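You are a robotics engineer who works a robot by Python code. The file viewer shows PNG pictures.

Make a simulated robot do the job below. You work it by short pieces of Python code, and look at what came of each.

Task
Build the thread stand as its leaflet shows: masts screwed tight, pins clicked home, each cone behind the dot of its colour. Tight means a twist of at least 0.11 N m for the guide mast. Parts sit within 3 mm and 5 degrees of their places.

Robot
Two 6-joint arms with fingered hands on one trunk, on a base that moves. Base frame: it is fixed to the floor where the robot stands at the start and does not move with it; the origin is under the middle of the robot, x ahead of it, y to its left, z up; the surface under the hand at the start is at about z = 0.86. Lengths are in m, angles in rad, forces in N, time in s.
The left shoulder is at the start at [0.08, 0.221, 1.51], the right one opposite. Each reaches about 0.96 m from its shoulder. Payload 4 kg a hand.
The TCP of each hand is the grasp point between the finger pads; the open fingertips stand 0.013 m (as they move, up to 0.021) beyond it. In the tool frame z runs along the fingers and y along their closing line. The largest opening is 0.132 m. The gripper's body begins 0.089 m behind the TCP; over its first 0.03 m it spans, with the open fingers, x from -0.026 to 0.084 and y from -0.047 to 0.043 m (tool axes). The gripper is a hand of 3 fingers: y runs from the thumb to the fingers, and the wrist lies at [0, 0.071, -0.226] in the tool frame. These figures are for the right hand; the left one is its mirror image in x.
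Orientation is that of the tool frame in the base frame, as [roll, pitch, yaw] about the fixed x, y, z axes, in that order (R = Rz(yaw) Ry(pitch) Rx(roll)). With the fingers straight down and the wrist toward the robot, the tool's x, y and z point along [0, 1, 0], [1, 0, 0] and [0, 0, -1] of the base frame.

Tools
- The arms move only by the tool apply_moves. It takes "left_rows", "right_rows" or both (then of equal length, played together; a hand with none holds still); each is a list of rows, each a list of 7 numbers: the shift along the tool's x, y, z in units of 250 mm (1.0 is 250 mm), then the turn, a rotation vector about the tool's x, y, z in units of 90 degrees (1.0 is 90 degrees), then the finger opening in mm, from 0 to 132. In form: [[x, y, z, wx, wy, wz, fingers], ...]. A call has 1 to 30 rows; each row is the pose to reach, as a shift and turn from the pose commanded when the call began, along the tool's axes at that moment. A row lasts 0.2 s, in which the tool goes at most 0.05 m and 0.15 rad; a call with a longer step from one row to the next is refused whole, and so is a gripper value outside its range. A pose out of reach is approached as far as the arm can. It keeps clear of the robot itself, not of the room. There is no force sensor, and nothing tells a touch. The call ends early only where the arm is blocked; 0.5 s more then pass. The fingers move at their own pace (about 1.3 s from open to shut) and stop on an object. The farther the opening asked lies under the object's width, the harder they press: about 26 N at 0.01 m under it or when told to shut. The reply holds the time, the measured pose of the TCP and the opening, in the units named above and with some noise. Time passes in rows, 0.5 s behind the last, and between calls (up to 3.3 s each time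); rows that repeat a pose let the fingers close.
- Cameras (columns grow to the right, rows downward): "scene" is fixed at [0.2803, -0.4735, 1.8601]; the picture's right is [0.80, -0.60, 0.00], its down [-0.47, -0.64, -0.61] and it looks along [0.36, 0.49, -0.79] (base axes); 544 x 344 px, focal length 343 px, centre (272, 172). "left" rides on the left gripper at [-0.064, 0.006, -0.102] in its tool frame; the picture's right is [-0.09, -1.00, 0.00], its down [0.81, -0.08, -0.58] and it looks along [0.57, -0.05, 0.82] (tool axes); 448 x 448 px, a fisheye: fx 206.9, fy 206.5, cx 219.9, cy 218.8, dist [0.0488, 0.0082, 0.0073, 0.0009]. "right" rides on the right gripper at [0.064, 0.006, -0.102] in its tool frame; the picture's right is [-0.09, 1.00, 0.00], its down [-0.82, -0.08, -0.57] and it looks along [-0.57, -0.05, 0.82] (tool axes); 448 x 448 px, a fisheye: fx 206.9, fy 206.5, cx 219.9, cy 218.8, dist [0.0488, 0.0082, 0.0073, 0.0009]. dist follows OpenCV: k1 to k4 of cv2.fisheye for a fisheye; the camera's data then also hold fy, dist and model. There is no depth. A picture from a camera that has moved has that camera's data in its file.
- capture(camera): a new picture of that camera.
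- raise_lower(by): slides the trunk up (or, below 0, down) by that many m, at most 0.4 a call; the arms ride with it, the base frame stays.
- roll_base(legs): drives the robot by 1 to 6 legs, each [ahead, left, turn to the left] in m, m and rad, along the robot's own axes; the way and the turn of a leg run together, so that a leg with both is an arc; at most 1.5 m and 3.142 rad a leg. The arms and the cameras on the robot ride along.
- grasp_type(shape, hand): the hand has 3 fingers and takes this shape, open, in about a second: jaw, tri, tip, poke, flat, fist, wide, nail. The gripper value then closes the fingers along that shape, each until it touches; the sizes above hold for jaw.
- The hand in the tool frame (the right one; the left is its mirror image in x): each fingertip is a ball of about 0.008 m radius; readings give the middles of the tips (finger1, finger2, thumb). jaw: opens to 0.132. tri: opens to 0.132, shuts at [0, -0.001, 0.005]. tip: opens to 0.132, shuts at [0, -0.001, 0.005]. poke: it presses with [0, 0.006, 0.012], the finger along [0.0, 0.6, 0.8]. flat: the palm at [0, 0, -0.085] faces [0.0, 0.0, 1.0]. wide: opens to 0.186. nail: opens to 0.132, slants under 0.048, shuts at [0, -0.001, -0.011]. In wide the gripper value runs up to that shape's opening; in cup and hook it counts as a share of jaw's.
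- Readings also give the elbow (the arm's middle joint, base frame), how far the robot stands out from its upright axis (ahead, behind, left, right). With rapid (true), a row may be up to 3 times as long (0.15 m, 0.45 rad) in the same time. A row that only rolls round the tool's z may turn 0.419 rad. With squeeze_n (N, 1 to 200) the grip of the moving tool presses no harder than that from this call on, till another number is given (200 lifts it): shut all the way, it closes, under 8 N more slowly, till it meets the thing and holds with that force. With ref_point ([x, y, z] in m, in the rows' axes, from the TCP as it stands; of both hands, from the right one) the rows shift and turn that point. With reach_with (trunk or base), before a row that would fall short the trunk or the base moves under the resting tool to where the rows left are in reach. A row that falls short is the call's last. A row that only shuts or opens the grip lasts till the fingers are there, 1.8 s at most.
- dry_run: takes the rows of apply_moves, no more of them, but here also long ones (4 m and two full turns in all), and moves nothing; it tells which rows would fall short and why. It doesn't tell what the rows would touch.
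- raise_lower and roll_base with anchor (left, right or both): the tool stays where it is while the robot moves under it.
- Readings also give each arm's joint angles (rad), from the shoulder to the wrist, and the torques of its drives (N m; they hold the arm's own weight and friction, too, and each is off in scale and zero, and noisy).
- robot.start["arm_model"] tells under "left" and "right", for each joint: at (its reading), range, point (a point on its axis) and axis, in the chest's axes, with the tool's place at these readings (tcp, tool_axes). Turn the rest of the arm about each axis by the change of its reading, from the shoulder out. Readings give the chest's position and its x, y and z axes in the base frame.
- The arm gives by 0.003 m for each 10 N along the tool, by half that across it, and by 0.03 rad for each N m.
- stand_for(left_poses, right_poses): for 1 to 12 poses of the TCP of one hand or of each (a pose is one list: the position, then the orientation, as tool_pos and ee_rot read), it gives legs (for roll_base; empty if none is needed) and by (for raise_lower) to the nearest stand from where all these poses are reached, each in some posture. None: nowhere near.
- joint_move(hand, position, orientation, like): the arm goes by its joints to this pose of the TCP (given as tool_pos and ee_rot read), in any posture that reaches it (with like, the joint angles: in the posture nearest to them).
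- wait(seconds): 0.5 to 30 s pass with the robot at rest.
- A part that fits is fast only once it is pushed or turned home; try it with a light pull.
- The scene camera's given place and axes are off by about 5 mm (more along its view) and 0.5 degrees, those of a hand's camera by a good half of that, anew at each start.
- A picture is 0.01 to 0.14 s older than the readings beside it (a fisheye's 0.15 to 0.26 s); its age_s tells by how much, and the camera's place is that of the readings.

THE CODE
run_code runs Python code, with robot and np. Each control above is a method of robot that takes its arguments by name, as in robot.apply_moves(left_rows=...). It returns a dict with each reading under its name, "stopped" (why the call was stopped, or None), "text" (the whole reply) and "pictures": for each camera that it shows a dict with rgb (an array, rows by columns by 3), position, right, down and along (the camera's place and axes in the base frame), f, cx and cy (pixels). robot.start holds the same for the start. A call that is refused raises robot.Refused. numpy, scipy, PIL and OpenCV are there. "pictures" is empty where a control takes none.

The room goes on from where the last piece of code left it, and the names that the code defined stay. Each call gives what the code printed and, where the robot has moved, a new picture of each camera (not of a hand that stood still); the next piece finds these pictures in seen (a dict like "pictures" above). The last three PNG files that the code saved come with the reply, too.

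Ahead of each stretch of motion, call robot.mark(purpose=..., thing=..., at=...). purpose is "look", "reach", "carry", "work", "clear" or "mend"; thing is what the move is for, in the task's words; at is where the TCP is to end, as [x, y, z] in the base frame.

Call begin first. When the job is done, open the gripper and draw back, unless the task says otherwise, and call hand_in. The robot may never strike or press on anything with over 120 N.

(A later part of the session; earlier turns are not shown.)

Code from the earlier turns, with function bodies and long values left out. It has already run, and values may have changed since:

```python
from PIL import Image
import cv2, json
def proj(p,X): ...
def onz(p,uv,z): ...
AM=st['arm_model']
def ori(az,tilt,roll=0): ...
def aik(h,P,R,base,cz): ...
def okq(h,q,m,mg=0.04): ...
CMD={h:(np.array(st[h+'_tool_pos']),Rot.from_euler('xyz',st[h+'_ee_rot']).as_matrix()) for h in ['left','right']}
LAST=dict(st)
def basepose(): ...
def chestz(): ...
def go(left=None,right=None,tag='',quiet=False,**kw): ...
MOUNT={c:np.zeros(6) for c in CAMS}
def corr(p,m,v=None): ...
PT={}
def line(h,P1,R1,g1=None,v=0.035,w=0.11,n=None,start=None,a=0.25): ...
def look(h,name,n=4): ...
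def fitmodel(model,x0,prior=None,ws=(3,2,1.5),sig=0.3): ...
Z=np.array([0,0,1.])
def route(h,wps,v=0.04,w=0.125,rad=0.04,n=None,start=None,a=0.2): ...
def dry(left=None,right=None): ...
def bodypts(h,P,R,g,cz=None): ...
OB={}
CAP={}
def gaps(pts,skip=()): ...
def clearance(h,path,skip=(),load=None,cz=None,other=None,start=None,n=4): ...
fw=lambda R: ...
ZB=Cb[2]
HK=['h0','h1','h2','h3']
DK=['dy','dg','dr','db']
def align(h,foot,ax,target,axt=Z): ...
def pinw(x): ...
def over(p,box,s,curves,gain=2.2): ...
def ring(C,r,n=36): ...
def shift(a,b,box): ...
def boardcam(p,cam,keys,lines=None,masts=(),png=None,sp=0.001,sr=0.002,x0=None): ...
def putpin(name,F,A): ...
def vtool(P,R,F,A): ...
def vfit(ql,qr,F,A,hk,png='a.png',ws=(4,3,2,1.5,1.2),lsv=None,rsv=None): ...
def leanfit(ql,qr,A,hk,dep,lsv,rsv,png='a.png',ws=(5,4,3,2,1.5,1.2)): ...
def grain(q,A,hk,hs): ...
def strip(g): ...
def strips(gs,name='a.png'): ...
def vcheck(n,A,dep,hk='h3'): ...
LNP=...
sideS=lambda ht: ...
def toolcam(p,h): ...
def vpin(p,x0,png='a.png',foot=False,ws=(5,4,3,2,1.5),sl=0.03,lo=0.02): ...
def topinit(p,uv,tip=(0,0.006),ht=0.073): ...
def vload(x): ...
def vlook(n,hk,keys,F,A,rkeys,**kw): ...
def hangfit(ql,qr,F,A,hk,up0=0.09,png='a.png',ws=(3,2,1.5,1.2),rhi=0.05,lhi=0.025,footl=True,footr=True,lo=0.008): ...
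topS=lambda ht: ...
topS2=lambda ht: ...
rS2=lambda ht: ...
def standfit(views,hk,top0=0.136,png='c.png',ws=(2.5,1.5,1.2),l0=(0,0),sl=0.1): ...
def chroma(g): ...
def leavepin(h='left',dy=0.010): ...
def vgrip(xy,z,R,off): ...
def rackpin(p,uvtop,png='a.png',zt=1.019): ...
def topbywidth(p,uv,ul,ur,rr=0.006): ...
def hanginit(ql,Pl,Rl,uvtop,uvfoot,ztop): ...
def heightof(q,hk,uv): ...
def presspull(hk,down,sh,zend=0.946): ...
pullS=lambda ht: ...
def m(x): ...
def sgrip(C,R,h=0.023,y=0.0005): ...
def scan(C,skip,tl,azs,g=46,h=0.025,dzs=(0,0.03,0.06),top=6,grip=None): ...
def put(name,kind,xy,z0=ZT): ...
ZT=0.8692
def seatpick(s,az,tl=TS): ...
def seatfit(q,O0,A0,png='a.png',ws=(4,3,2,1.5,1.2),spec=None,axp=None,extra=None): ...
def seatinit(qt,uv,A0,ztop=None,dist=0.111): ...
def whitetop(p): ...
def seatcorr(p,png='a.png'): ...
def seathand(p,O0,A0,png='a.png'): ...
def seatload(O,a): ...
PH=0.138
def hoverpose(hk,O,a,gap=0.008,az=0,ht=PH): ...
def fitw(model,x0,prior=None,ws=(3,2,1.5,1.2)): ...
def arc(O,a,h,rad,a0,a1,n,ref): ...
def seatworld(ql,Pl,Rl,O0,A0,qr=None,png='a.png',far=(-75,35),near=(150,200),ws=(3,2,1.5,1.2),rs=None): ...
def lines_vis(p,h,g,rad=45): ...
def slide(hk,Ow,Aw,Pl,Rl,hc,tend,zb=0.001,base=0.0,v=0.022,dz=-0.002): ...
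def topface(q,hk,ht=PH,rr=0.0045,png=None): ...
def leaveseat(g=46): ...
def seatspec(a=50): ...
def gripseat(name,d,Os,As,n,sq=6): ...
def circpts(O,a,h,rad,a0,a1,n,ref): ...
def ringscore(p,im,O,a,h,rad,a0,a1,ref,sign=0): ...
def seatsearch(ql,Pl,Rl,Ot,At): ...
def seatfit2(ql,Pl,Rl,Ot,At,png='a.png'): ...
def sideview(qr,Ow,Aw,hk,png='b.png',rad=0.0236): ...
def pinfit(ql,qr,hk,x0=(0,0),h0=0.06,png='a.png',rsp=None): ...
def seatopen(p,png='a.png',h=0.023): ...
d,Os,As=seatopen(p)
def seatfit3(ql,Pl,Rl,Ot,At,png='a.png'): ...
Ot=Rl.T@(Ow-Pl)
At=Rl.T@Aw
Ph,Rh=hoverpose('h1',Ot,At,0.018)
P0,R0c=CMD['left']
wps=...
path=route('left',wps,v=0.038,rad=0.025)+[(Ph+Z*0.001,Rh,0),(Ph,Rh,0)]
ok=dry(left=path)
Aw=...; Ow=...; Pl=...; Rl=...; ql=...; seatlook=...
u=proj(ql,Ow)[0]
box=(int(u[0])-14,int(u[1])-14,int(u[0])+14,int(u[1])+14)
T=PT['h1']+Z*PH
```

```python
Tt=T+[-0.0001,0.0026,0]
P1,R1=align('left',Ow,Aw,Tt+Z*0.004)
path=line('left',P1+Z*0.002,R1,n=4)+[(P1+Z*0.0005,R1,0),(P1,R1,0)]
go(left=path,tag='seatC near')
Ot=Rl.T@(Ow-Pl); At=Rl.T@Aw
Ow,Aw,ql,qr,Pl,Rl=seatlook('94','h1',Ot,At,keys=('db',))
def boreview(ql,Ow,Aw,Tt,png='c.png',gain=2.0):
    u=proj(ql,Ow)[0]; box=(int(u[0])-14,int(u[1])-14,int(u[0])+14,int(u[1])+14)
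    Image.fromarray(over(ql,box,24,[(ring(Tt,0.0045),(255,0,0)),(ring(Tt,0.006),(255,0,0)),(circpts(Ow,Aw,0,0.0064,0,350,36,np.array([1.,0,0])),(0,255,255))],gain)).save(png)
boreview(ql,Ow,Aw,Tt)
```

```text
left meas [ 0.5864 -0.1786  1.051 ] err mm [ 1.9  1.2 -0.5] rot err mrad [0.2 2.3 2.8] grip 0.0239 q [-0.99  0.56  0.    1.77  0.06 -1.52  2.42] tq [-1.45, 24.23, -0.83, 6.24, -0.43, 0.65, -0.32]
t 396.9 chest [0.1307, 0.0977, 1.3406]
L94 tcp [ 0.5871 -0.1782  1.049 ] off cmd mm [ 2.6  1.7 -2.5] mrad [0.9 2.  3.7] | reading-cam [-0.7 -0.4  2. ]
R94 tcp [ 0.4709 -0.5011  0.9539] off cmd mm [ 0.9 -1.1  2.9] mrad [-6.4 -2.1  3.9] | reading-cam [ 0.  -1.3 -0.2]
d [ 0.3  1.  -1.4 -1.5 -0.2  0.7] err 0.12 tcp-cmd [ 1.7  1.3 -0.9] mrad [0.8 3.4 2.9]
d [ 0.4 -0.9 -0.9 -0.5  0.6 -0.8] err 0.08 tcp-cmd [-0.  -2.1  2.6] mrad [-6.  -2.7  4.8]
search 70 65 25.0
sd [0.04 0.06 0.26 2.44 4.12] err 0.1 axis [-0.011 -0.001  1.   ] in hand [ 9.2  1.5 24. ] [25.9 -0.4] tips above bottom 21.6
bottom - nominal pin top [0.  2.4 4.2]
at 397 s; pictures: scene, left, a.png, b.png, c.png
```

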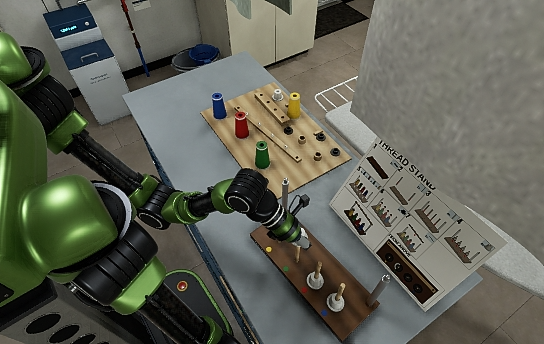

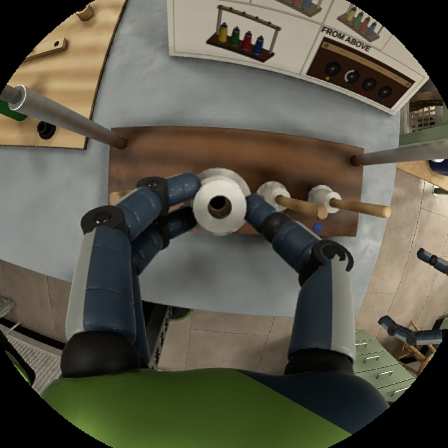

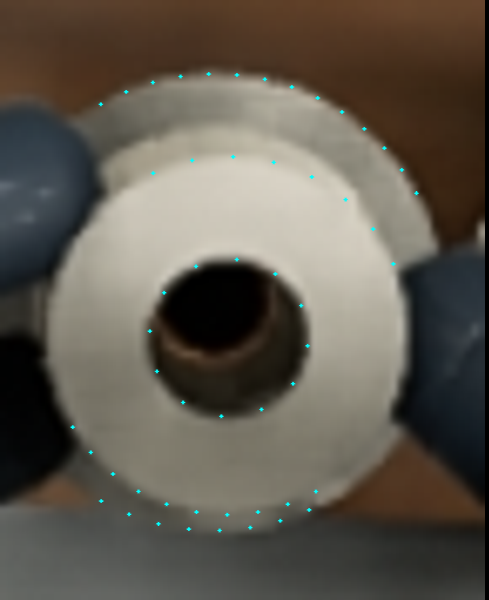

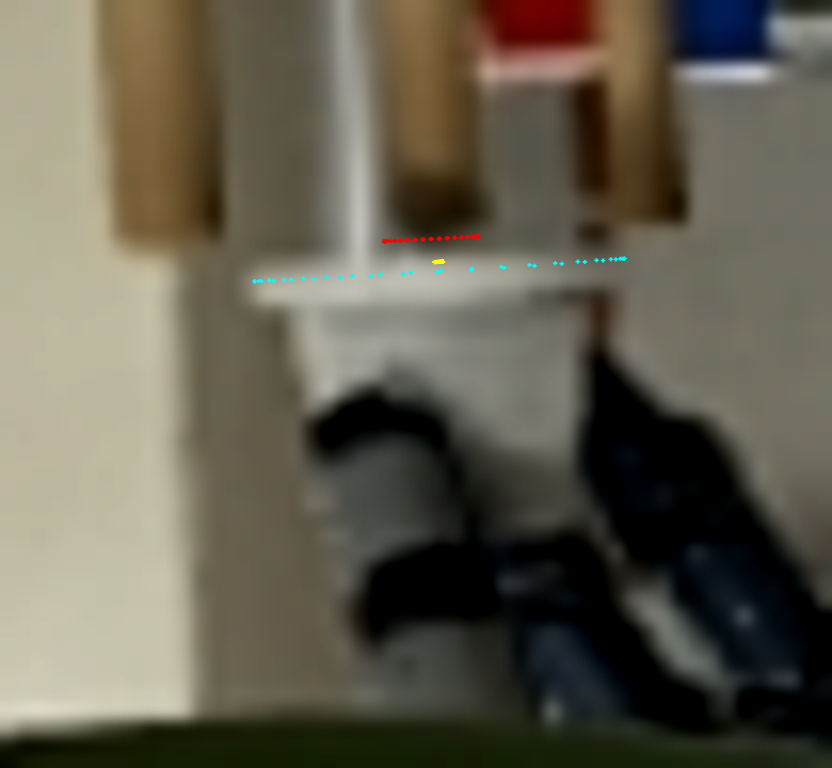

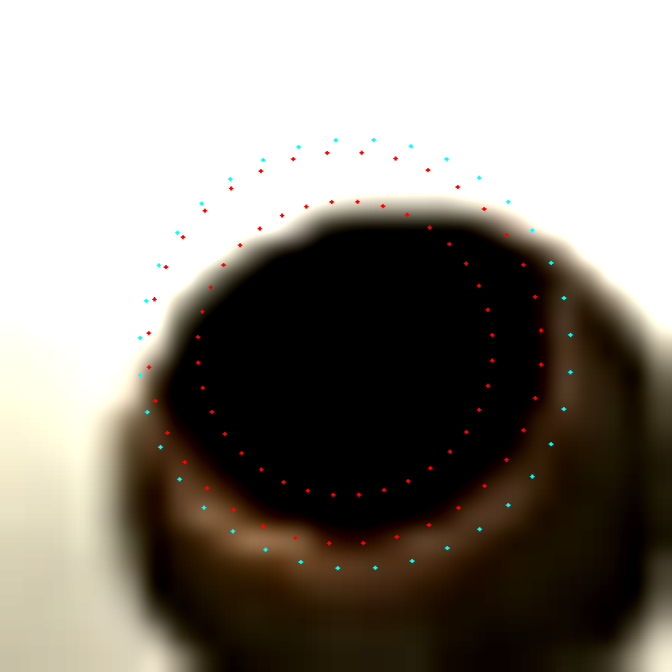

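```python
P0,R0c=CMD['left']
robot.mark(purpose='carry',thing='third seat down its pin',at=[float(PT['h1'][0]),float(PT['h1'][1]),float(ZB+0.027)])
path=slide('h1',Ow-[0.0004,0.0004,0],Aw,Pl-[0.0004,0.0004,0],Rl,0.0216,46,zb=-0.0005,dz=-0.001,v=0.015)
path=[(P0-Z*0.002,R0c,0)]+path
print([round((P0[2]-p_[0][2])*1000) for p_ in path]); clearance('left',[(p_,r_,24) for p_,r_,g_ in path])
go(left=path,tag='seatC down')
Lp=look('left','L95',4); Rp=look('right','R95',4)
qr,Pr,Rr=boardcam(Rp,'right',['db','dr'],LNP); ql,Pl,Rl=boardcam(Lp,'left',['dg','dr'],lines_vis(Lp,'left',24))
cur=[(ring(PT[k]+Z*PH,0.006),(255,0,0)) for k in HK]+[(ring(PT['h1'],0.0236),(0,255,255))]
Image.fromarray(over(qr,(168,205,278,345),7,cur,1.2)).save('b.png')
x=pinfit(ql,qr,'h1',(0,0))
```

```text
[2, 5, 15, 27, 42, 57, 71, 86, 101, 115, 128, 137, 143]
left gaps mm [('p2', 5, 9), ('board', 6, 12), ('seat2', 20, 12), ('p3', 25, 6)]
left meas [ 0.586  -0.1795  0.9107] err mm [2.1 2.3 1.9] rot err mrad [0.3 4.7 1.5] grip 0.0241 q [-1.1   0.28  0.    1.63 -0.26 -0.92  2.42] tq [-1.4, 17.14, -1.01, 5.35, -0.29, 0.16, -0.05]
t 399.8 chest [0.1302, 0.0981, 1.3408]
L95 tcp [ 0.5862 -0.1799  0.9101] off cmd mm [2.4 1.9 1.3] mrad [1.1 2.3 0.8] | reading-cam [-0.2  0.4  0.6]
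R95 tcp [ 0.4709 -0.5009  0.9542] off cmd mm [ 0.9 -0.9  3.2] mrad [-6.8 -2.3  4. ] | reading-cam [ 0.  -1.4 -0.3]
d [ 0.3 -1.3 -1.2 -0.8  0.7 -0.8] err 0.08 tcp-cmd [-0.1 -2.2  2.8] mrad [-6.2 -2.9  4.9]
d [-0.2  0.9 -1.5 -2.5 -1.2 -1. ] err 0.08 tcp-cmd [0.9 2.2 2.5] mrad [1.9 4.9 1.8]
h1 top off mm [ 1.8 -0.4] [0.27 0.09] 0.17
at 400 s; pictures: scene, left, b.png, a.png
```

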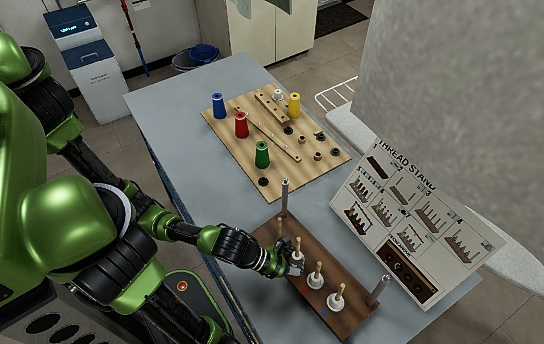

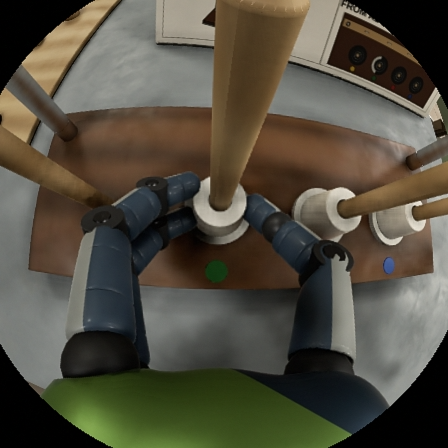

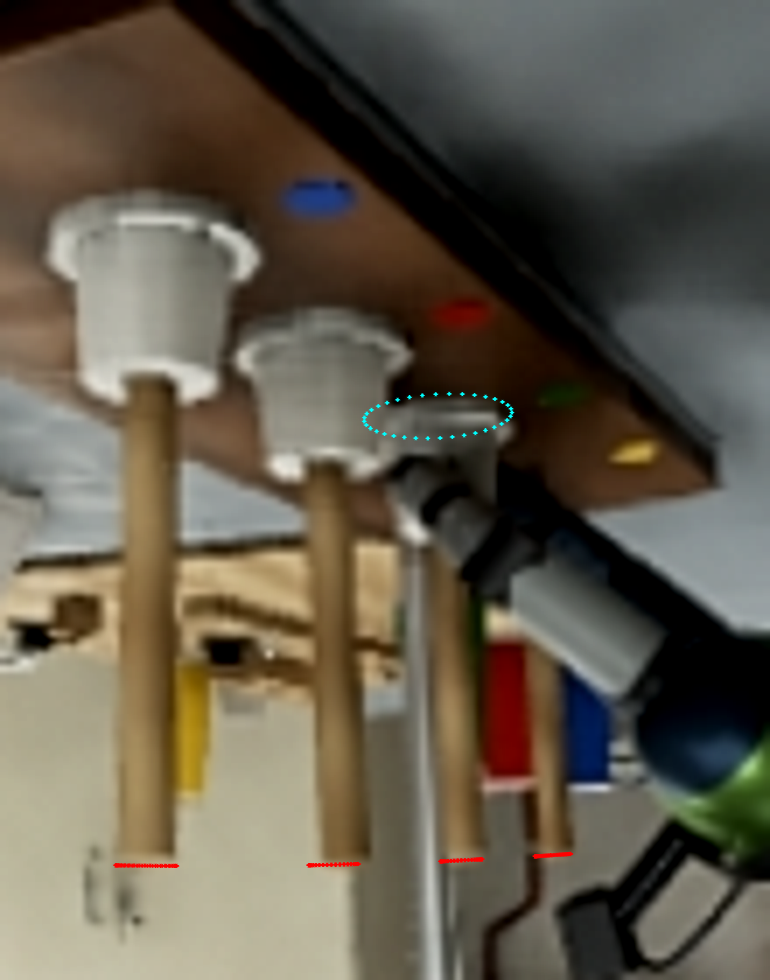

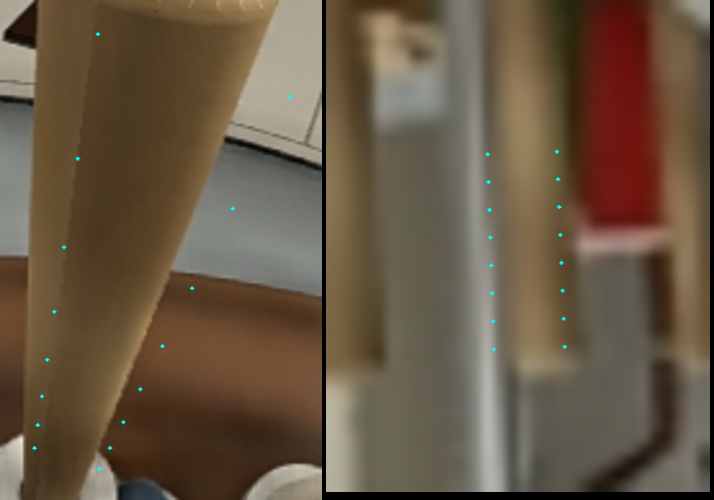

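```python
put('seat1','seat',PT['h1'],ZB)
C=np.r_[PT['seatD'][:2],ZT]
for tl in (30,35,40): print(tl,scan(C,('seatD',),tl,range(-30,70,5),g=48,h=0.023))
print({k:LAST[k] for k in LAST if 'stand' in k or 'out' in k}); print(OB['rack'],OB['seatD'])
```

```text
30 40:rack -1 q7=1.6 m=4
35 20:rack 3 q7=1.1 m=6 | 25:rack 1 q7=1.3 m=10 | 30:rack -0 q7=1.4 m=13 | 35:rack -2 q7=1.5 m=14 | 40:rack -2 q7=1.7 m=14 | 45:rack -2 q7=1.8 m=12
40 10:rack 4 q7=0.9 m=6 | 15:rack 2 q7=1.0 m=12 | 20:rack 1 q7=1.1 m=16 | 25:rack -0 q7=1.2 m=20 | 30:rack -2 q7=1.4 m=22 | 35:rack -3 q7=1.5 m=23
{'stands out': [0.484, 0.29, 0.314, 0.726], "left joints allow a turn about the tool's z of": [1.92, -0.349], "right joints allow a turn about the tool's z of": [0.175, -0.524]}
[(np.float64(0.9457), np.float64(0.49770000000000003), 0.021, 0.869, 0.89), (np.float64(0.9447866666666667), np.float64(0.48518000000000006), 0.021, 0.869, 0.89), (np.float64(0.9438733333333333), np.float64(0.47266), 0.021, 0.869, 0.89), (np.float64(0.94296), np.float64(0.46014), 0.021, 0.869, 0.89), (np.float64(0.9420466666666666), np.float64(0.44762), 0.021, 0.869, 0.89), (np.float64(0.9411333333333333), np.float64(0.43510000000000004), 0.021, 0.869, 0.89), (np.float64(0.94022), np.float64(0.42258), 0.021, 0.869, 0.89), (np.float64(0.9393066666666666), np.float64(0.41006000000000004), 0.021, 0.869, 0.89), (np.float64(0.9383933333333333), np.float64(0.39754), 0.021, 0.869, 0.89), (np.float64(0.93748), np.float64(0.38502000000000003), 0.021, 0.869, 0.89), (np.float64(0.9365666666666667), np.float64(0.37250000000000005), 0.021, 0.869, 0.89), (np.float64(0.9356533333333333), np.float64(0.35998), 0.021, 0.869, 0.89), (np.float64(0.9347399999999999), np.float64(0.34746), 0.021, 0.869, 0.89), (np.float64(0.9338266666666666), np.float64(0.33494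), 0.021, 0.869, 0.89), (np.float64(0.9329133333333333), np.float64(0.32242000000000004), 0.021, 0.869, 0.89), (np.float64(0.9319999999999999), np.float64(0.3099), 0.021, 0.869, 0.89)] [(np.float64(1.0067469240223024), np.float64(0.4509549945672572), 0.0236, 0.869, 0.874), (np.float64(1.0067469240223024), np.float64(0.4509549945672572), 0.0184, 0.869, 0.884), (np.float64(1.0067469240223024), np.float64(0.4509549945672572), 0.017, 0.869, 0.894), (np.float64(1.0067469240223024), np.float64(0.4509549945672572), 0.0158, 0.869, 0.904)]
at 400 s; pictures: none, as the robot has not moved
```

```python
for cz in (1.34,1.28,1.22,1.16):
    for nm,C,h_ in (('seatD',np.r_[PT['seatD'][:2],ZT],0.023),('capC',np.r_[CAP['C'][:2],ZT],0.012),('capD',np.r_[CAP['D'][:2],ZT],0.012),('capB',np.r_[CAP['B'][:2],ZT],0.012),('yellow',np.r_[PT['yellow'][:2],ZT],0.085)):
        o=[]
        for tl in (0,10,20,30,40):
            b=max((aik('left',sgrip(C,ori(az,tl),h_),ori(az,tl),basepose(),cz)[1],az) for az in range(-40,60,10))
            o.append(f"{tl}:{b[0]*1000:.0f}@{b[1]}")
        print(cz,nm,o)
```

```text
1.34 seatD ['0:-72@50', '10:-43@50', '20:-18@50', '30:4@40', '40:22@30']
1.34 capC ['0:-53@50', '10:-36@50', '20:-16@30', '30:6@20', '40:24@10']
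1.34 capD ['0:-64@50', '10:-50@40', '20:-30@20', '30:-8@10', '40:10@10']
1.34 capB ['0:29@50', '10:51@50', '20:71@40', '30:91@30', '40:107@20']
1.34 yellow ['0:-23@50', '10:3@50', '20:25@40', '30:49@30', '40:70@30']
1.28 seatD ['0:-58@50', '10:-28@50', '20:-1@50', '30:23@40', '40:43@30']
1.28 capC ['0:-38@50', '10:-20@50', '20:2@30', '30:25@20', '40:46@10']
1.28 capD ['0:-49@50', '10:-34@40', '20:-13@20', '30:11@10', '40:32@10']
1.28 capB ['0:47@50', '10:69@50', '20:91@40', '30:113@30', '40:132@20']
1.28 yellow ['0:-13@50', '10:13@50', '20:38@40', '30:64@30', '40:86@30']
1.22 seatD ['0:-48@50', '10:-17@50', '20:11@50', '30:37@40', '40:60@30']
1.22 capC ['0:-27@50', '10:-8@50', '20:15@30', '30:40@20', '40:63@10']
1.22 capD ['0:-38@50', '10:-23@40', '20:-0@20', '30:26@10', '40:49@10']
1.22 capB ['0:59@50', '10:83@50', '20:105@40', '30:130@30', '40:152@20']
1.22 yellow ['0:-7@50', '10:19@50', '20:45@40', '30:72@30', '40:98@30']
1.16 seatD ['0:-43@50', '10:-12@50', '20:17@50', '30:45@40', '40:71@30']
1.16 capC ['0:-21@50', '10:-1@50', '20:22@30', '30:50@20', '40:75@10']
1.16 capD ['0:-32@50', '10:-16@40', '20:8@20', '30:35@10', '40:61@10']
1.16 capB ['0:66@50', '10:90@50', '20:114@40', '30:141@30', '40:166@20']
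1.16 yellow ['0:-7@50', '10:20@50', '20:46@40', '30:76@30', '40:103@30']
at 400 s; pictures: none, as the robot has not moved
```

```python
def scan2(C,skip,tl,azs,g,h,cz,base=None,hand='left',top=4,dzs=(0,0.03,0.06)):
    o=[]; base=base or basepose()
    for az in azs:
        R_=ori(az,tl) if hand=='left' else orir(az,tl); Pp=sgrip(C,R_,h); ok=all(okq(hand,*aik(hand,Pp+Z*dz,R_,base,cz)[:2]) for dz in (dzs[0],dzs[-1])); qq,m_,e=aik(hand,Pp,R_,base,cz)
        if not ok: continue
        gp=min((min(gaps(bodypts(hand,Pp+Z*dz,R_,g,cz),skip).items(),key=lambda kv:kv[1]) for dz in dzs),key=lambda kv:kv[1])
        o.append((gp[1],f"{az}:{gp[0]} {gp[1]*1000:.0f} q7={qq[6]:.1f} m={m_*1000:.0f}"))
    return ' | '.join(s for _,s in sorted(o,reverse=True)[:top])
print(AM['left']['range']); print(robot.start['text'][:1500])
C=np.r_[PT['seatD'][:2],ZT]
for cz in (1.28,1.24,1.20):
    for tl in (25,30,35): print(cz,tl,scan2(C,('seatD',),tl,range(-30,70,5),46,0.023,cz))
    for hk,tl,z in (('h0',46,0.91),('h0',26,1.06),('h3',20,1.10),('h3',46,0.97)):
        P_=np.r_[PT[hk][:2],z]; q_,m_,e_=aik('left',P_,ori(0,tl),basepose(),cz); print('   ',hk,tl,okq('left',q_,m_),q_.round(2),round(m_,3),e_.round(2))
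    print('   right',okq('right',*aik('right',*CMD['right'],basepose(),cz)[:2]),aik('right',*CMD['right'],basepose(),cz)[0].round(2))
```

```text
[[-1.8675, 1.8675], [-1.15192, 2.16421], [0.0, 0.0], [0.03491, 2.56563], [-2.86234, 2.86234], [-2.00713, 2.00713], [-3.00197, 3.00197]]
clock: 0.0
left_tool_pos: [0.4633, 0.7633, 1.139]
left_ee_rot: [-3.14, 0.003, 1.572]
left_grip_width: 0.1319
left_shape: jaw
left_fingertips: [[-0.0123, 0.0746, 0.0053], [0.0121, 0.0739, 0.0055], [0.0003, -0.0742, 0.0047]]
left_joint angles: [0.876, 1.166, 0.0, 0.431, -0.578, -2.016, -1.018]
left_joint torques: [-1.02, 34.15, -1.02, 6.42, -0.69, -0.3, -0.25]
left_elbow: [0.3123, 0.4967, 1.3976]
right_tool_pos: [0.6651, -0.1509, 0.9851]
right_ee_rot: [-3.14, 0.001, 1.571]
right_grip_width: 0.1317
right_shape: jaw
right_fingertips: [[0.0118, 0.0738, 0.0051], [-0.0123, 0.0743, 0.0055], [0.0, -0.0755, 0.0035]]
right_joint angles: [-0.105, 0.981, 0.0, 0.344, 0.075, -2.018, 0.112]
right_joint torques: [-0.18, 31.94, 3.11, 5.12, -0.21, -0.56, -0.16]
right_elbow: [0.4108, -0.1835, 1.333]
trunk travel left (down, up): [-0.763, 0.077]
robot x, y, heading: [-0.0001, -0.0013, 0.002]
stands out: [0.794, 0.29, 0.819, 0.297]
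chest position: [0.0053, 0.0026, 1.5102]
chest axes: [[1.0, 0.0, -0.0036], [0.0, 1.0, -0.0018], [0.0036, 0.0018, 1.0]]
1.28 25 30:rack 3 q7=1.5 m=6 | 35:rack 2 q7=1.7 m=9 | 40:rack 1 q7=1.8 m=10 | 45:rack -0 q7=1.9 m=11
1.28 30 15:rack 7 q7=1.2 m=8 | 20:rack 4 q7=1.3 m=13 | 25:rack 3 q7=1.5 m=17 | 30:rack 1 q7=1.6 m=20
1.28 35 5:table 8 q7=1.0 m=8 | 10:rack 6 q7=1.1 m=15 | 15:rack 5 q7=1.2 m=21 | 20:rack 3 q7=1.3 m=26
    h0 46 True [-1.02  0.17  0.    1.96 -0.15 -1.13  2.28] 0.257 [0.26 0.24 0.92]
    h0 26 True [-0.9   0.59  0.    2.01  0.14 -1.8   2.39] 0.273 [0.36 0.14 0.99]
    h3 20 True [-1.09  1.15  0.    0.98  0.06 -1.37  2.55] 0.053 [0.37 0.01 1.16]
    h3 46 True [-1.21  0.81  0.    1.1  -0.36 -0.96  2.53] 0.07 [0.31 0.04 1.05]
   right True [ 1.22  0.44  0.    1.85  0.84 -1.92  2.88]
1.24 25 20:rack 6 q7=1.4 m=7 | 25:rack 4 q7=1.5 m=12 | 30:rack 3 q7=1.6 m=15 | 35:rack 2 q7=1.7 m=18
1.24 30 10:rack 8 q7=1.2 m=11 | 15:rack 7 q7=1.3 m=17 | 20:rack 4 q7=1.4 m=23 | 25:rack 3 q7=1.5 m=27
1.24 35 5:table 8 q7=1.1 m=18 | 0:table 8 q7=1.0 m=9 | 10:rack 6 q7=1.2 m=25 | 15:rack 5 q7=1.3 m=31
    h0 46 True [-1.02  0.23  0.    2.02 -0.15 -1.24  2.26] 0.274 [0.27 0.22 0.88]
    h0 26 True [-0.9   0.68  0.    2.01  0.14 -1.88  2.41] 0.272 [0.37 0.12 0.97]
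    h3 20 True [-1.09  1.22  0.    0.96  0.06 -1.42  2.55] 0.05 [ 0.38 -0.    1.15]
    h3 46 True [-1.21  0.85  0.    1.15 -0.34 -1.04  2.5 ] 0.078 [0.32 0.04 1.02]
   right False [ 1.22  0.51  0.    1.89  0.87 -1.98  2.96]
1.2 25 15:rack 8 q7=1.4 m=8 | 20:rack 6 q7=1.5 m=14 | 25:rack 4 q7=1.6 m=18 | 30:rack 3 q7=1.7 m=22
1.2 30 5:table 9 q7=1.2 m=11 | 10:rack 8 q7=1.3 m=18 | 15:rack 7 q7=1.4 m=25 | 20:rack 4 q7=1.5 m=30
1.2 35 5:table 8 q7=1.2 m=26 | 0:table 8 q7=1.1 m=17 | -5:table 8 q7=0.9 m=7 | 10:rack 6 q7=1.3 m=33
    h0 46 True [-1.02  0.29  0.    2.07 -0.14 -1.36  2.24] 0.288 [0.28 0.2  0.85]
    h0 26 True [-0.9   0.77  0.    2.    0.15 -1.96  2.42] 0.268 [0.39 0.1  0.96]
    h3 20 True [-1.09  1.3   0.    0.92  0.06 -1.45  2.55] 0.044 [ 0.38 -0.01  1.14]
    h3 46 True [-1.21  0.89  0.    1.19 -0.33 -1.12  2.47] 0.084 [0.32 0.03 0.99]
   right False [ 1.22  0.58  0.    1.91  0.9  -2.04  3.04]
at 400 s; pictures: none, as the robot has not moved
```

```python
P0,R0c=CMD['left']; f=fw(R0c); P1=P0-Z*0.002
go(left=[(P1,R0c,0),(P1,R0c,38)],tag='seat1 set',quiet=True)
lv=[(P1+Z*0.004,R0c,44),(P1+Z*0.018-f*0.002,R0c,46),(P1+Z*0.045-f*0.006,R0c,46)]
r1=lv+line('left',[0.576,-0.175,1.07],ori(0,38),46,v=0.04,start=lv[-1])
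RD=ori(13,40); PD=sgrip(np.r_[PT['seatD'][:2],ZT],RD,0.0245)-np.array([1.8,2.4,-2.8])/1000
wps=[(np.array([0.567,0.02,1.075]),ori(6,36),46),(np.array([0.68,0.16,1.08]),ori(12,36),46),(np.array([0.88,0.38,1.07]),ori(14,38),46),(PD+[-0.015,-0.003,0.08],RD,46),(PD+Z*0.025,RD,46)]
r2=route('left',wps,start=r1[-1],v=0.044,rad=0.03)+[(PD+Z*0.017,RD,46),(PD+Z*0.015,RD,46)]
print(len(r1),len(r2)); c=clearance('left',r1+r2,skip=('seat1',),n=7); ok=dry(left=(r1+r2)[-30:] if False else r1)
print([round(aik('left',p_,r_,basepose(),chestz())[1]*1000) for p_,r_,g_ in r2], all(okq('left',*aik('left',p_,r_,basepose(),chestz())[:2]) for p_,r_,g_ in r2))
if c>0.004 and len(r2)<=30:
    robot.mark(purpose='clear',thing='seat on its pin',at=[float(v) for v in r1[-1][0]]); go(left=r1,tag='leave seat1',quiet=True)
    robot.mark(purpose='reach',thing='fourth seat',at=[float(v) for v in PD]); go(left=r2,tag='to seatD')
    p=look('left','L96',6); d,Os,As=seatopen(p,h=0.0245+0.015)
```

```text
7 26
left gaps mm [('board', 6, 0), ('seatD', 7, 32), ('p2', 12, 0), ('seat2', 12, 0), ('rack', 18, 32), ('p3', 19, 4), ('p1', 21, 0)]
left rows 7 bad 0 max step [0.0364 0.0431]
['every row is in reach']
[240, 257, 280, 307, 340, 371, 384, 384, 380, 370, 356, 336, 313, 287, 259, 229, 197, 162, 126, 90, 61, 43, 31, 22, 20, 19] True
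left meas [1.0044 0.4515 0.9129] err mm [ 2.2  4.1 -2. ] rot err mrad [2.3 5.8 6.6] grip 0.0441 q [ 0.26  0.9   0.    0.65  0.85 -1.06  1.04] tq [-1.76, 32.64, -0.84, 6.77, 0.32, 0.38, -0.32]
t 409.2 chest [0.1323, 0.1006, 1.34]
L96 tcp [1.0066 0.4496 0.9115] off cmd mm [ 4.4  2.2 -3.5] mrad [0.1 4.1 7. ] | reading-cam [-2.2  1.9  1.4]
search 70 64
bottom world [1.0073 0.449  0.8712] shift needed [-2.  -1.7  2.7] sd [0.05 0.04 0.26] 0.11
at 409 s; pictures: scene, left, a.png
```

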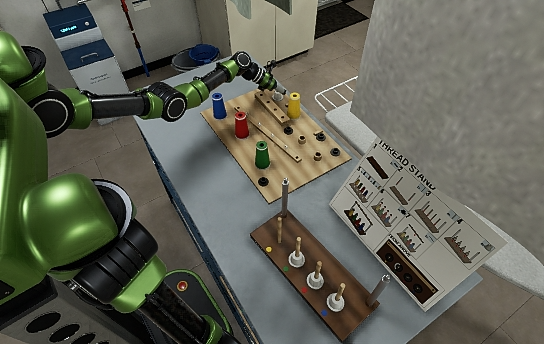

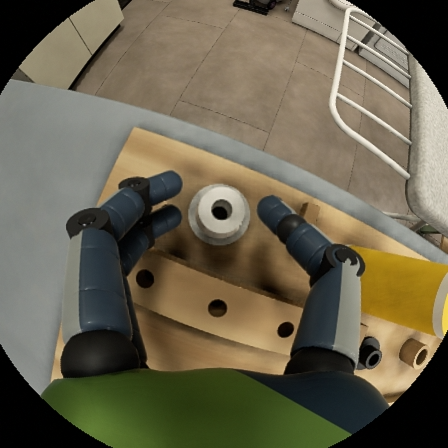

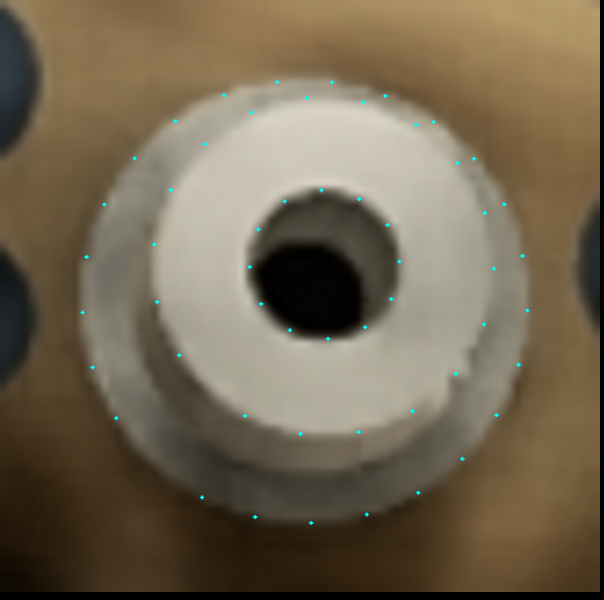

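```python
P0,R0c=CMD['left']; P1=P0+[-0.0016,-0.0017,-0.0145]
print(okq('left',*aik('left',P1,R0c,basepose(),chestz())[:2]))
go(left=[(P1+Z*0.008,R0c,44),(P1+Z*0.002,R0c,42),(P1,R0c,40),(P1,R0c,0)],tag='grip seatD',squeeze_n=6); print(LAST['left_fingertips'])
p=look('left','L97',4); Pl,Rl=p['tcp']; ql=corr(p,MOUNT['left'],np.zeros(6)); As=Rl.T@Z
try: Ow,Aw=seatworld(ql,Pl,Rl,Pl+Rl@(np.array([0,0.0005,0.0045])-As*0.0225),Z,None,far=None,near=(150,215),ws=(4,3,2,1.5))
except Exception as e: print(e)
```

```text
True
left meas [1.0025 0.45   0.8983] err mm [ 1.9  4.3 -2.1] rot err mrad [2.3 5.8 6.6] grip 0.0226 q [ 0.26  0.9   0.    0.61  0.86 -1.03  1.  ] tq [-1.05, 31.11, -0.89, 7.22, 0.18, 0.22, -0.33]
t 411.2 chest [0.1324, 0.1005, 1.3399]
[[-0.0122, 0.0211, 0.0043], [0.0118, 0.0205, 0.0042], [0.0002, -0.02, 0.0037]]
L97 tcp [1.0032 0.447  0.8983] off cmd mm [ 2.6  1.2 -2.2] mrad [2.3 7.4 6.4] | reading-cam [-0.7  3.   0. ]
sd [0.06 0.1  0.31 3.76 6.92] err 0.11 axis [ 0.002 -0.     1.   ] in hand [14.1  2.2 22.8] [39.7  0.2] tips above bottom 23.1
at 411 s; pictures: scene, left, a.png
```

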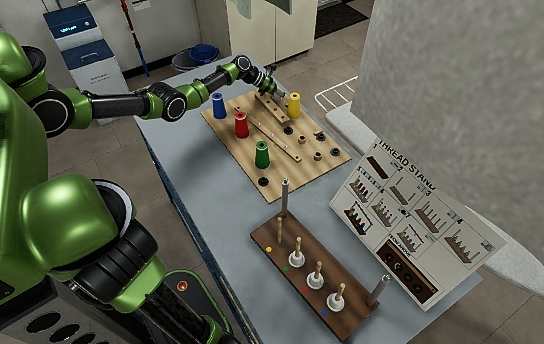

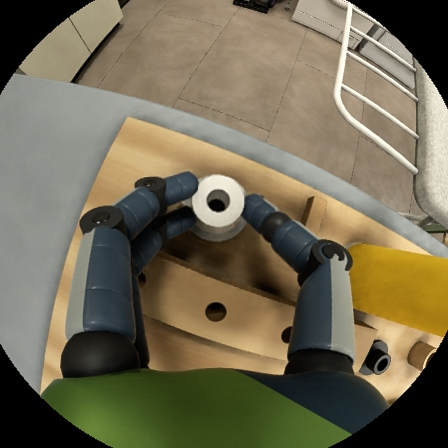

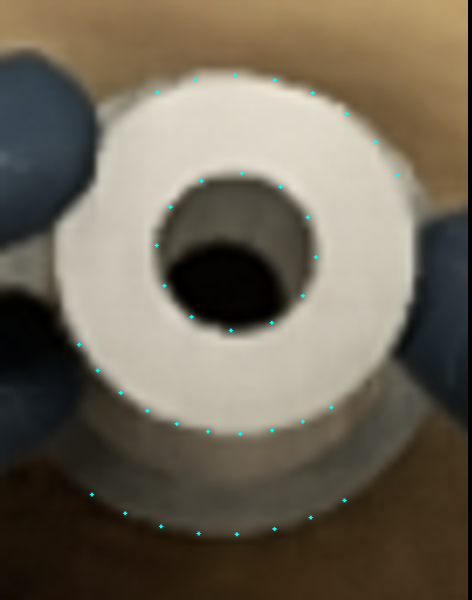

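```python
Ot=np.array([0.0098,0.0018,0.025]); At=np.array([-np.sin(np.radians(27)),0,-np.cos(np.radians(27))])
Ph,Rh=hoverpose('h0',Ot,At,0.019); print(Ph)
P0,R0c=CMD['left']; OB.pop('seatD')
wps=[(P0+[-0.004,-0.001,0.055],R0c,0),(P0+[-0.05,-0.02,0.135],ori(13,36),0),(np.array([0.86,0.36,1.075]),ori(13,32),0),(np.array([0.68,0.16,1.08]),ori(12,29),0),(np.array([0.574,0.02,1.08]),ori(5,27),0),(Ph+[-0.004,0.03,0.016],Rh,0),(Ph+Z*0.004,Rh,0)]
path=route('left',wps,v=0.038,rad=0.025)+[(Ph+Z*0.001,Rh,0),(Ph,Rh,0)]
print(len(path)); c=clearance('left',path,load=seatload(Ot,At),n=6); ok=dry(left=path)
if ok and len(path)<=30:
    robot.mark(purpose='carry',thing='fourth seat',at=[float(v) for v in Ph])
    go(left=path,tag='seatD to h0')
    Ow,Aw,ql,qr,Pl,Rl=seatlook('98','h0',Ot,At,keys=('db',))
    T=PT['h0']+Z*PH; boreview(ql,Ow,Aw,T+[0,0.001,0])
```

```text
[ 0.5807 -0.1024  1.0675]
28
left gaps mm [('table', 7, 0), ('rack', 12, 0), ('p3', 22, 27), ('rest1', 30, 0), ('yellow', 40, 0), ('mast1', 43, 22)]
left rows 28 bad 0 max step [0.0379 0.0316]
['every row is in reach']
left meas [ 0.5827 -0.1011  1.0669] err mm [ 2.   1.3 -0.6] rot err mrad [2.3 1.2 1.8] grip 0.0227 q [-0.91  0.46  0.    2.02  0.12 -1.67  2.37] tq [-0.37, 21.33, -0.93, 5.91, -0.19, 0.47, -0.32]
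t 417.7 chest [0.1284, 0.0986, 1.3406]
L98 tcp [ 0.5851 -0.1015  1.067 ] off cmd mm [ 4.3  0.9 -0.5] mrad [1.  1.1 1. ] | reading-cam [-2.4  0.4 -0.1]
R98 tcp [ 0.4709 -0.5011  0.954 ] off cmd mm [ 0.9 -1.1  3. ] mrad [-6.4 -2.1  4. ] | reading-cam [ 0.  -1.3 -0.3]
d [-0.3  2.1  1.3 -3.  -1.2  0.5] err 0.12 tcp-cmd [ 1.6  1.1 -1.5] mrad [1.9 4.1 0.3]
d [ 0.3 -1.  -1.  -0.3  0.9 -0.7] err 0.09 tcp-cmd [-0.  -2.2  2.7] mrad [-6.1 -2.4  5.1]
search 70 36 35.9
sd [0.04 0.06 0.26 2.43 4.12] err 0.1 axis [0.186 0.01  0.982] in hand [13.2  2.2 23.9] [37.5  0.7] tips above bottom 23.4
bottom - nominal pin top [-4.5  0.3 17.9]
at 418 s; pictures: scene, left, a.png, b.png, c.png
```

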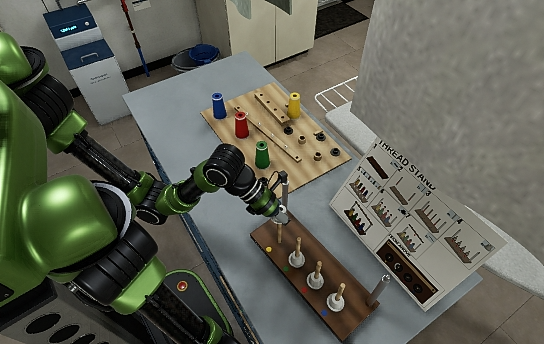

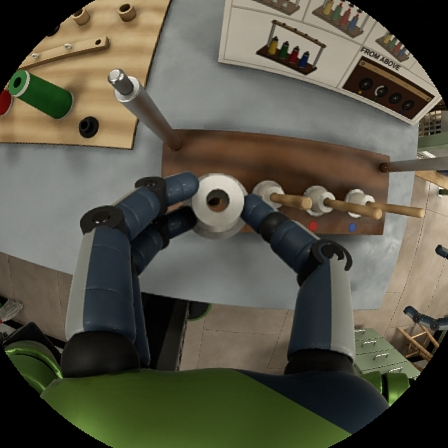

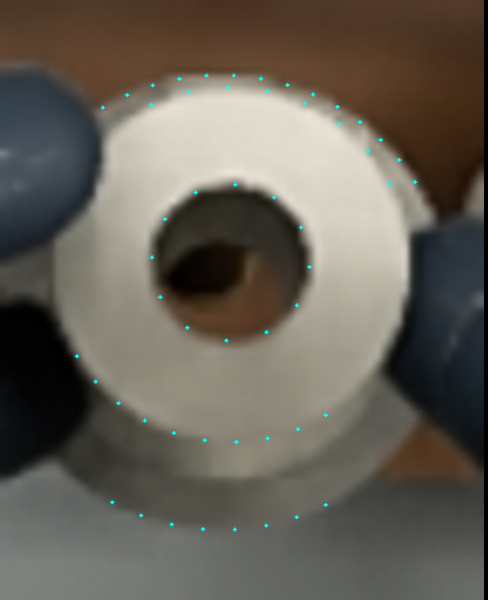

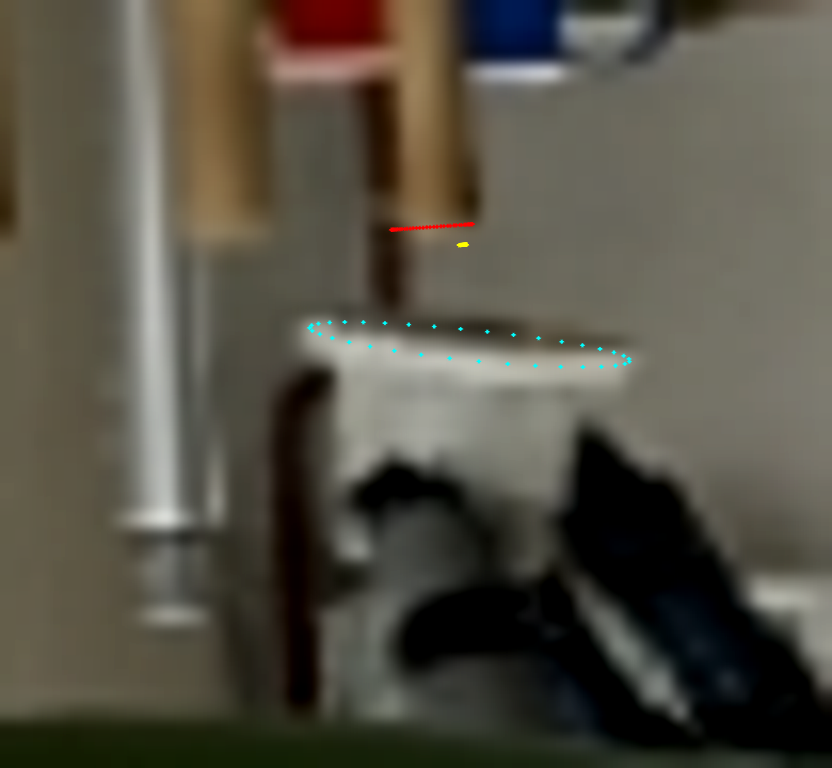

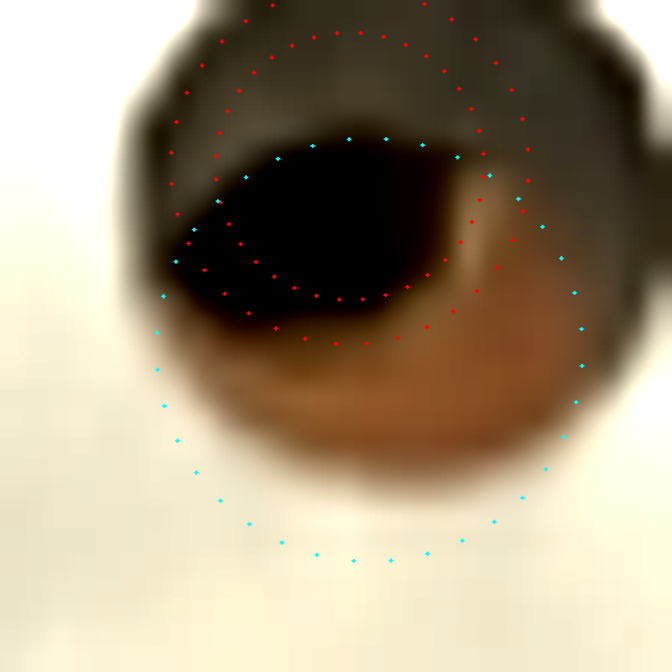

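```python
Tt=T+[-0.0005,0.0022,0]
P1,R1=align('left',Ow,Aw,Tt+Z*0.004)
path=line('left',P1+Z*0.003,R1,n=4)+[(P1+Z*0.0008,R1,0),(P1,R1,0)]
go(left=path,tag='seatD near')
Ot=Rl.T@(Ow-Pl); At=Rl.T@Aw
Ow,Aw,ql,qr,Pl,Rl=seatlook('99','h0',Ot,At,keys=('db',))
boreview(ql,Ow,Aw,Tt)
```

```text
left meas [ 0.5833 -0.0987  1.0532] err mm [3.9 2.1 0.3] rot err mrad [1.3 2.6 0.4] grip 0.0227 q [-0.98  0.35  0.    2.07 -0.04 -1.51  2.29] tq [-1.9, 19.07, -0.75, 6.13, -0.52, 0.65, -0.29]
t 419.3 chest [0.1283, 0.0986, 1.3405]
L99 tcp [ 0.5845 -0.0992  1.0521] off cmd mm [ 5.1  1.5 -0.8] mrad [0.1 2.6 1.1] | reading-cam [-1.2  0.5  1.1]
R99 tcp [ 0.471  -0.5011  0.9539] off cmd mm [ 1.  -1.1  2.9] mrad [-6.4 -2.1  4. ] | reading-cam [ 0.  -1.4 -0.2]
d [-0.   1.4  0.4 -2.  -0.2  1.6] err 0.13 tcp-cmd [ 3.5  1.4 -1.3] mrad [ 0.3  4.5 -0.6]
d [ 0.4 -1.  -0.9 -0.5  0.4 -0.9] err 0.08 tcp-cmd [ 0.1 -2.1  2.6] mrad [-6.1 -2.8  4.7]
search 70 45 22.8
sd [0.05 0.13 0.35 3.51 9.36] err 0.09 axis [-0.289  0.004  0.957] in hand [ 3.8  2.2 27.7] [20.7  0.8] tips above bottom 23.1
bottom - nominal pin top [10.9  2.4  6.5]
at 419 s; pictures: scene, left, a.png, b.png, c.png
```

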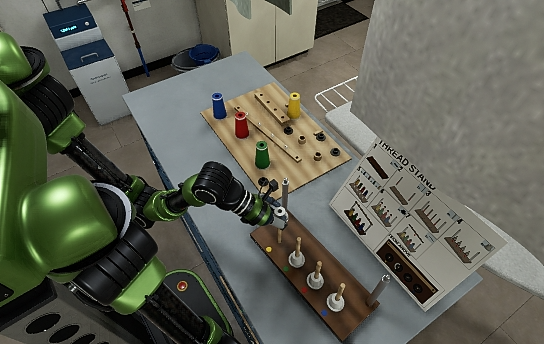

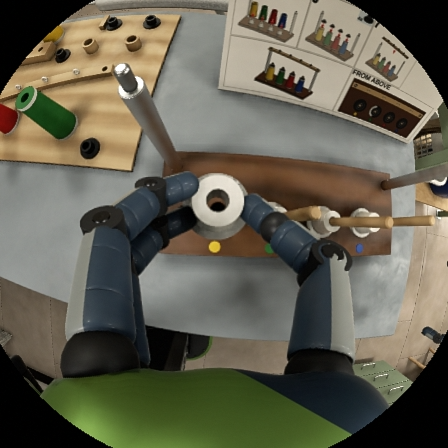

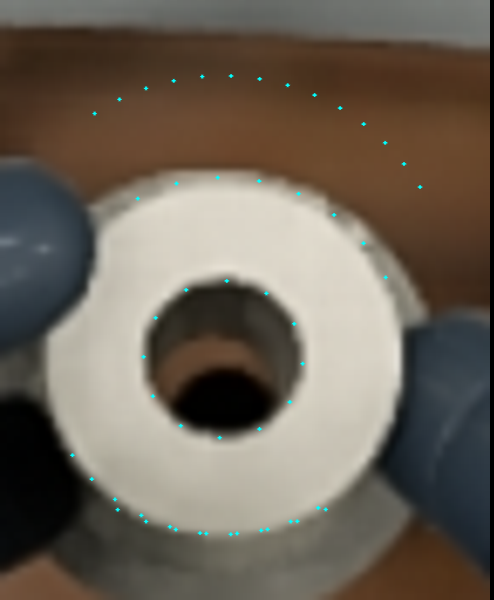

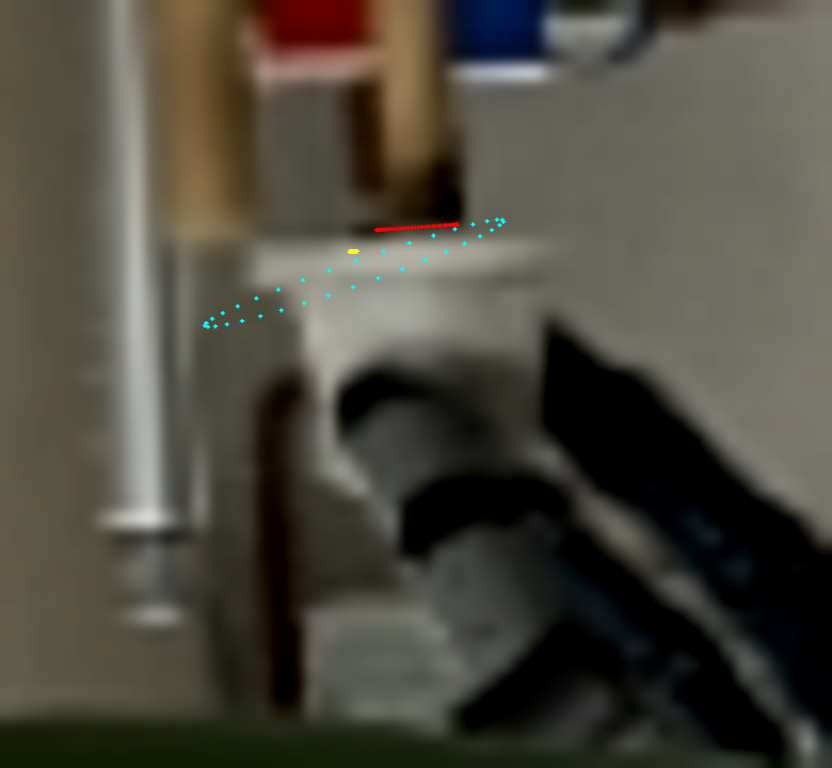

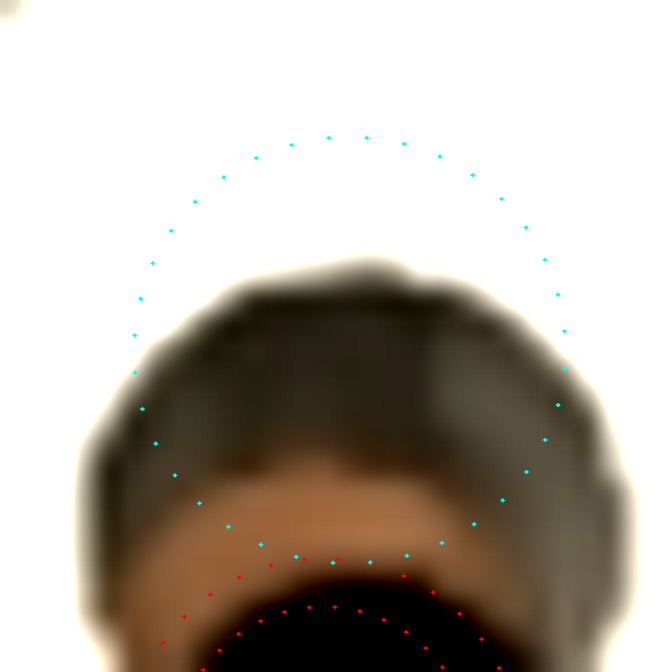

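```python
Ow,Aw=seatworld(ql,Pl,Rl,Pl+Rl@Ot,Rl@At,None,far=None,near=(150,215),ws=(2,1.5,1.2)); print(((Ow-T)*1000).round(1)); sideview(qr,Ow,Aw,'h0'); boreview(ql,Ow,Aw,Tt)
```

```text
sd [0.05 0.11 0.31 3.75 7.9 ] err 0.07 axis [0.011 0.001 1.   ] in hand [13.5  2.2 24. ] [38.1  0.7] tips above bottom 23.6
[0.9 2.5 3.6]
at 419 s; pictures: a.png, b.png, c.png
```

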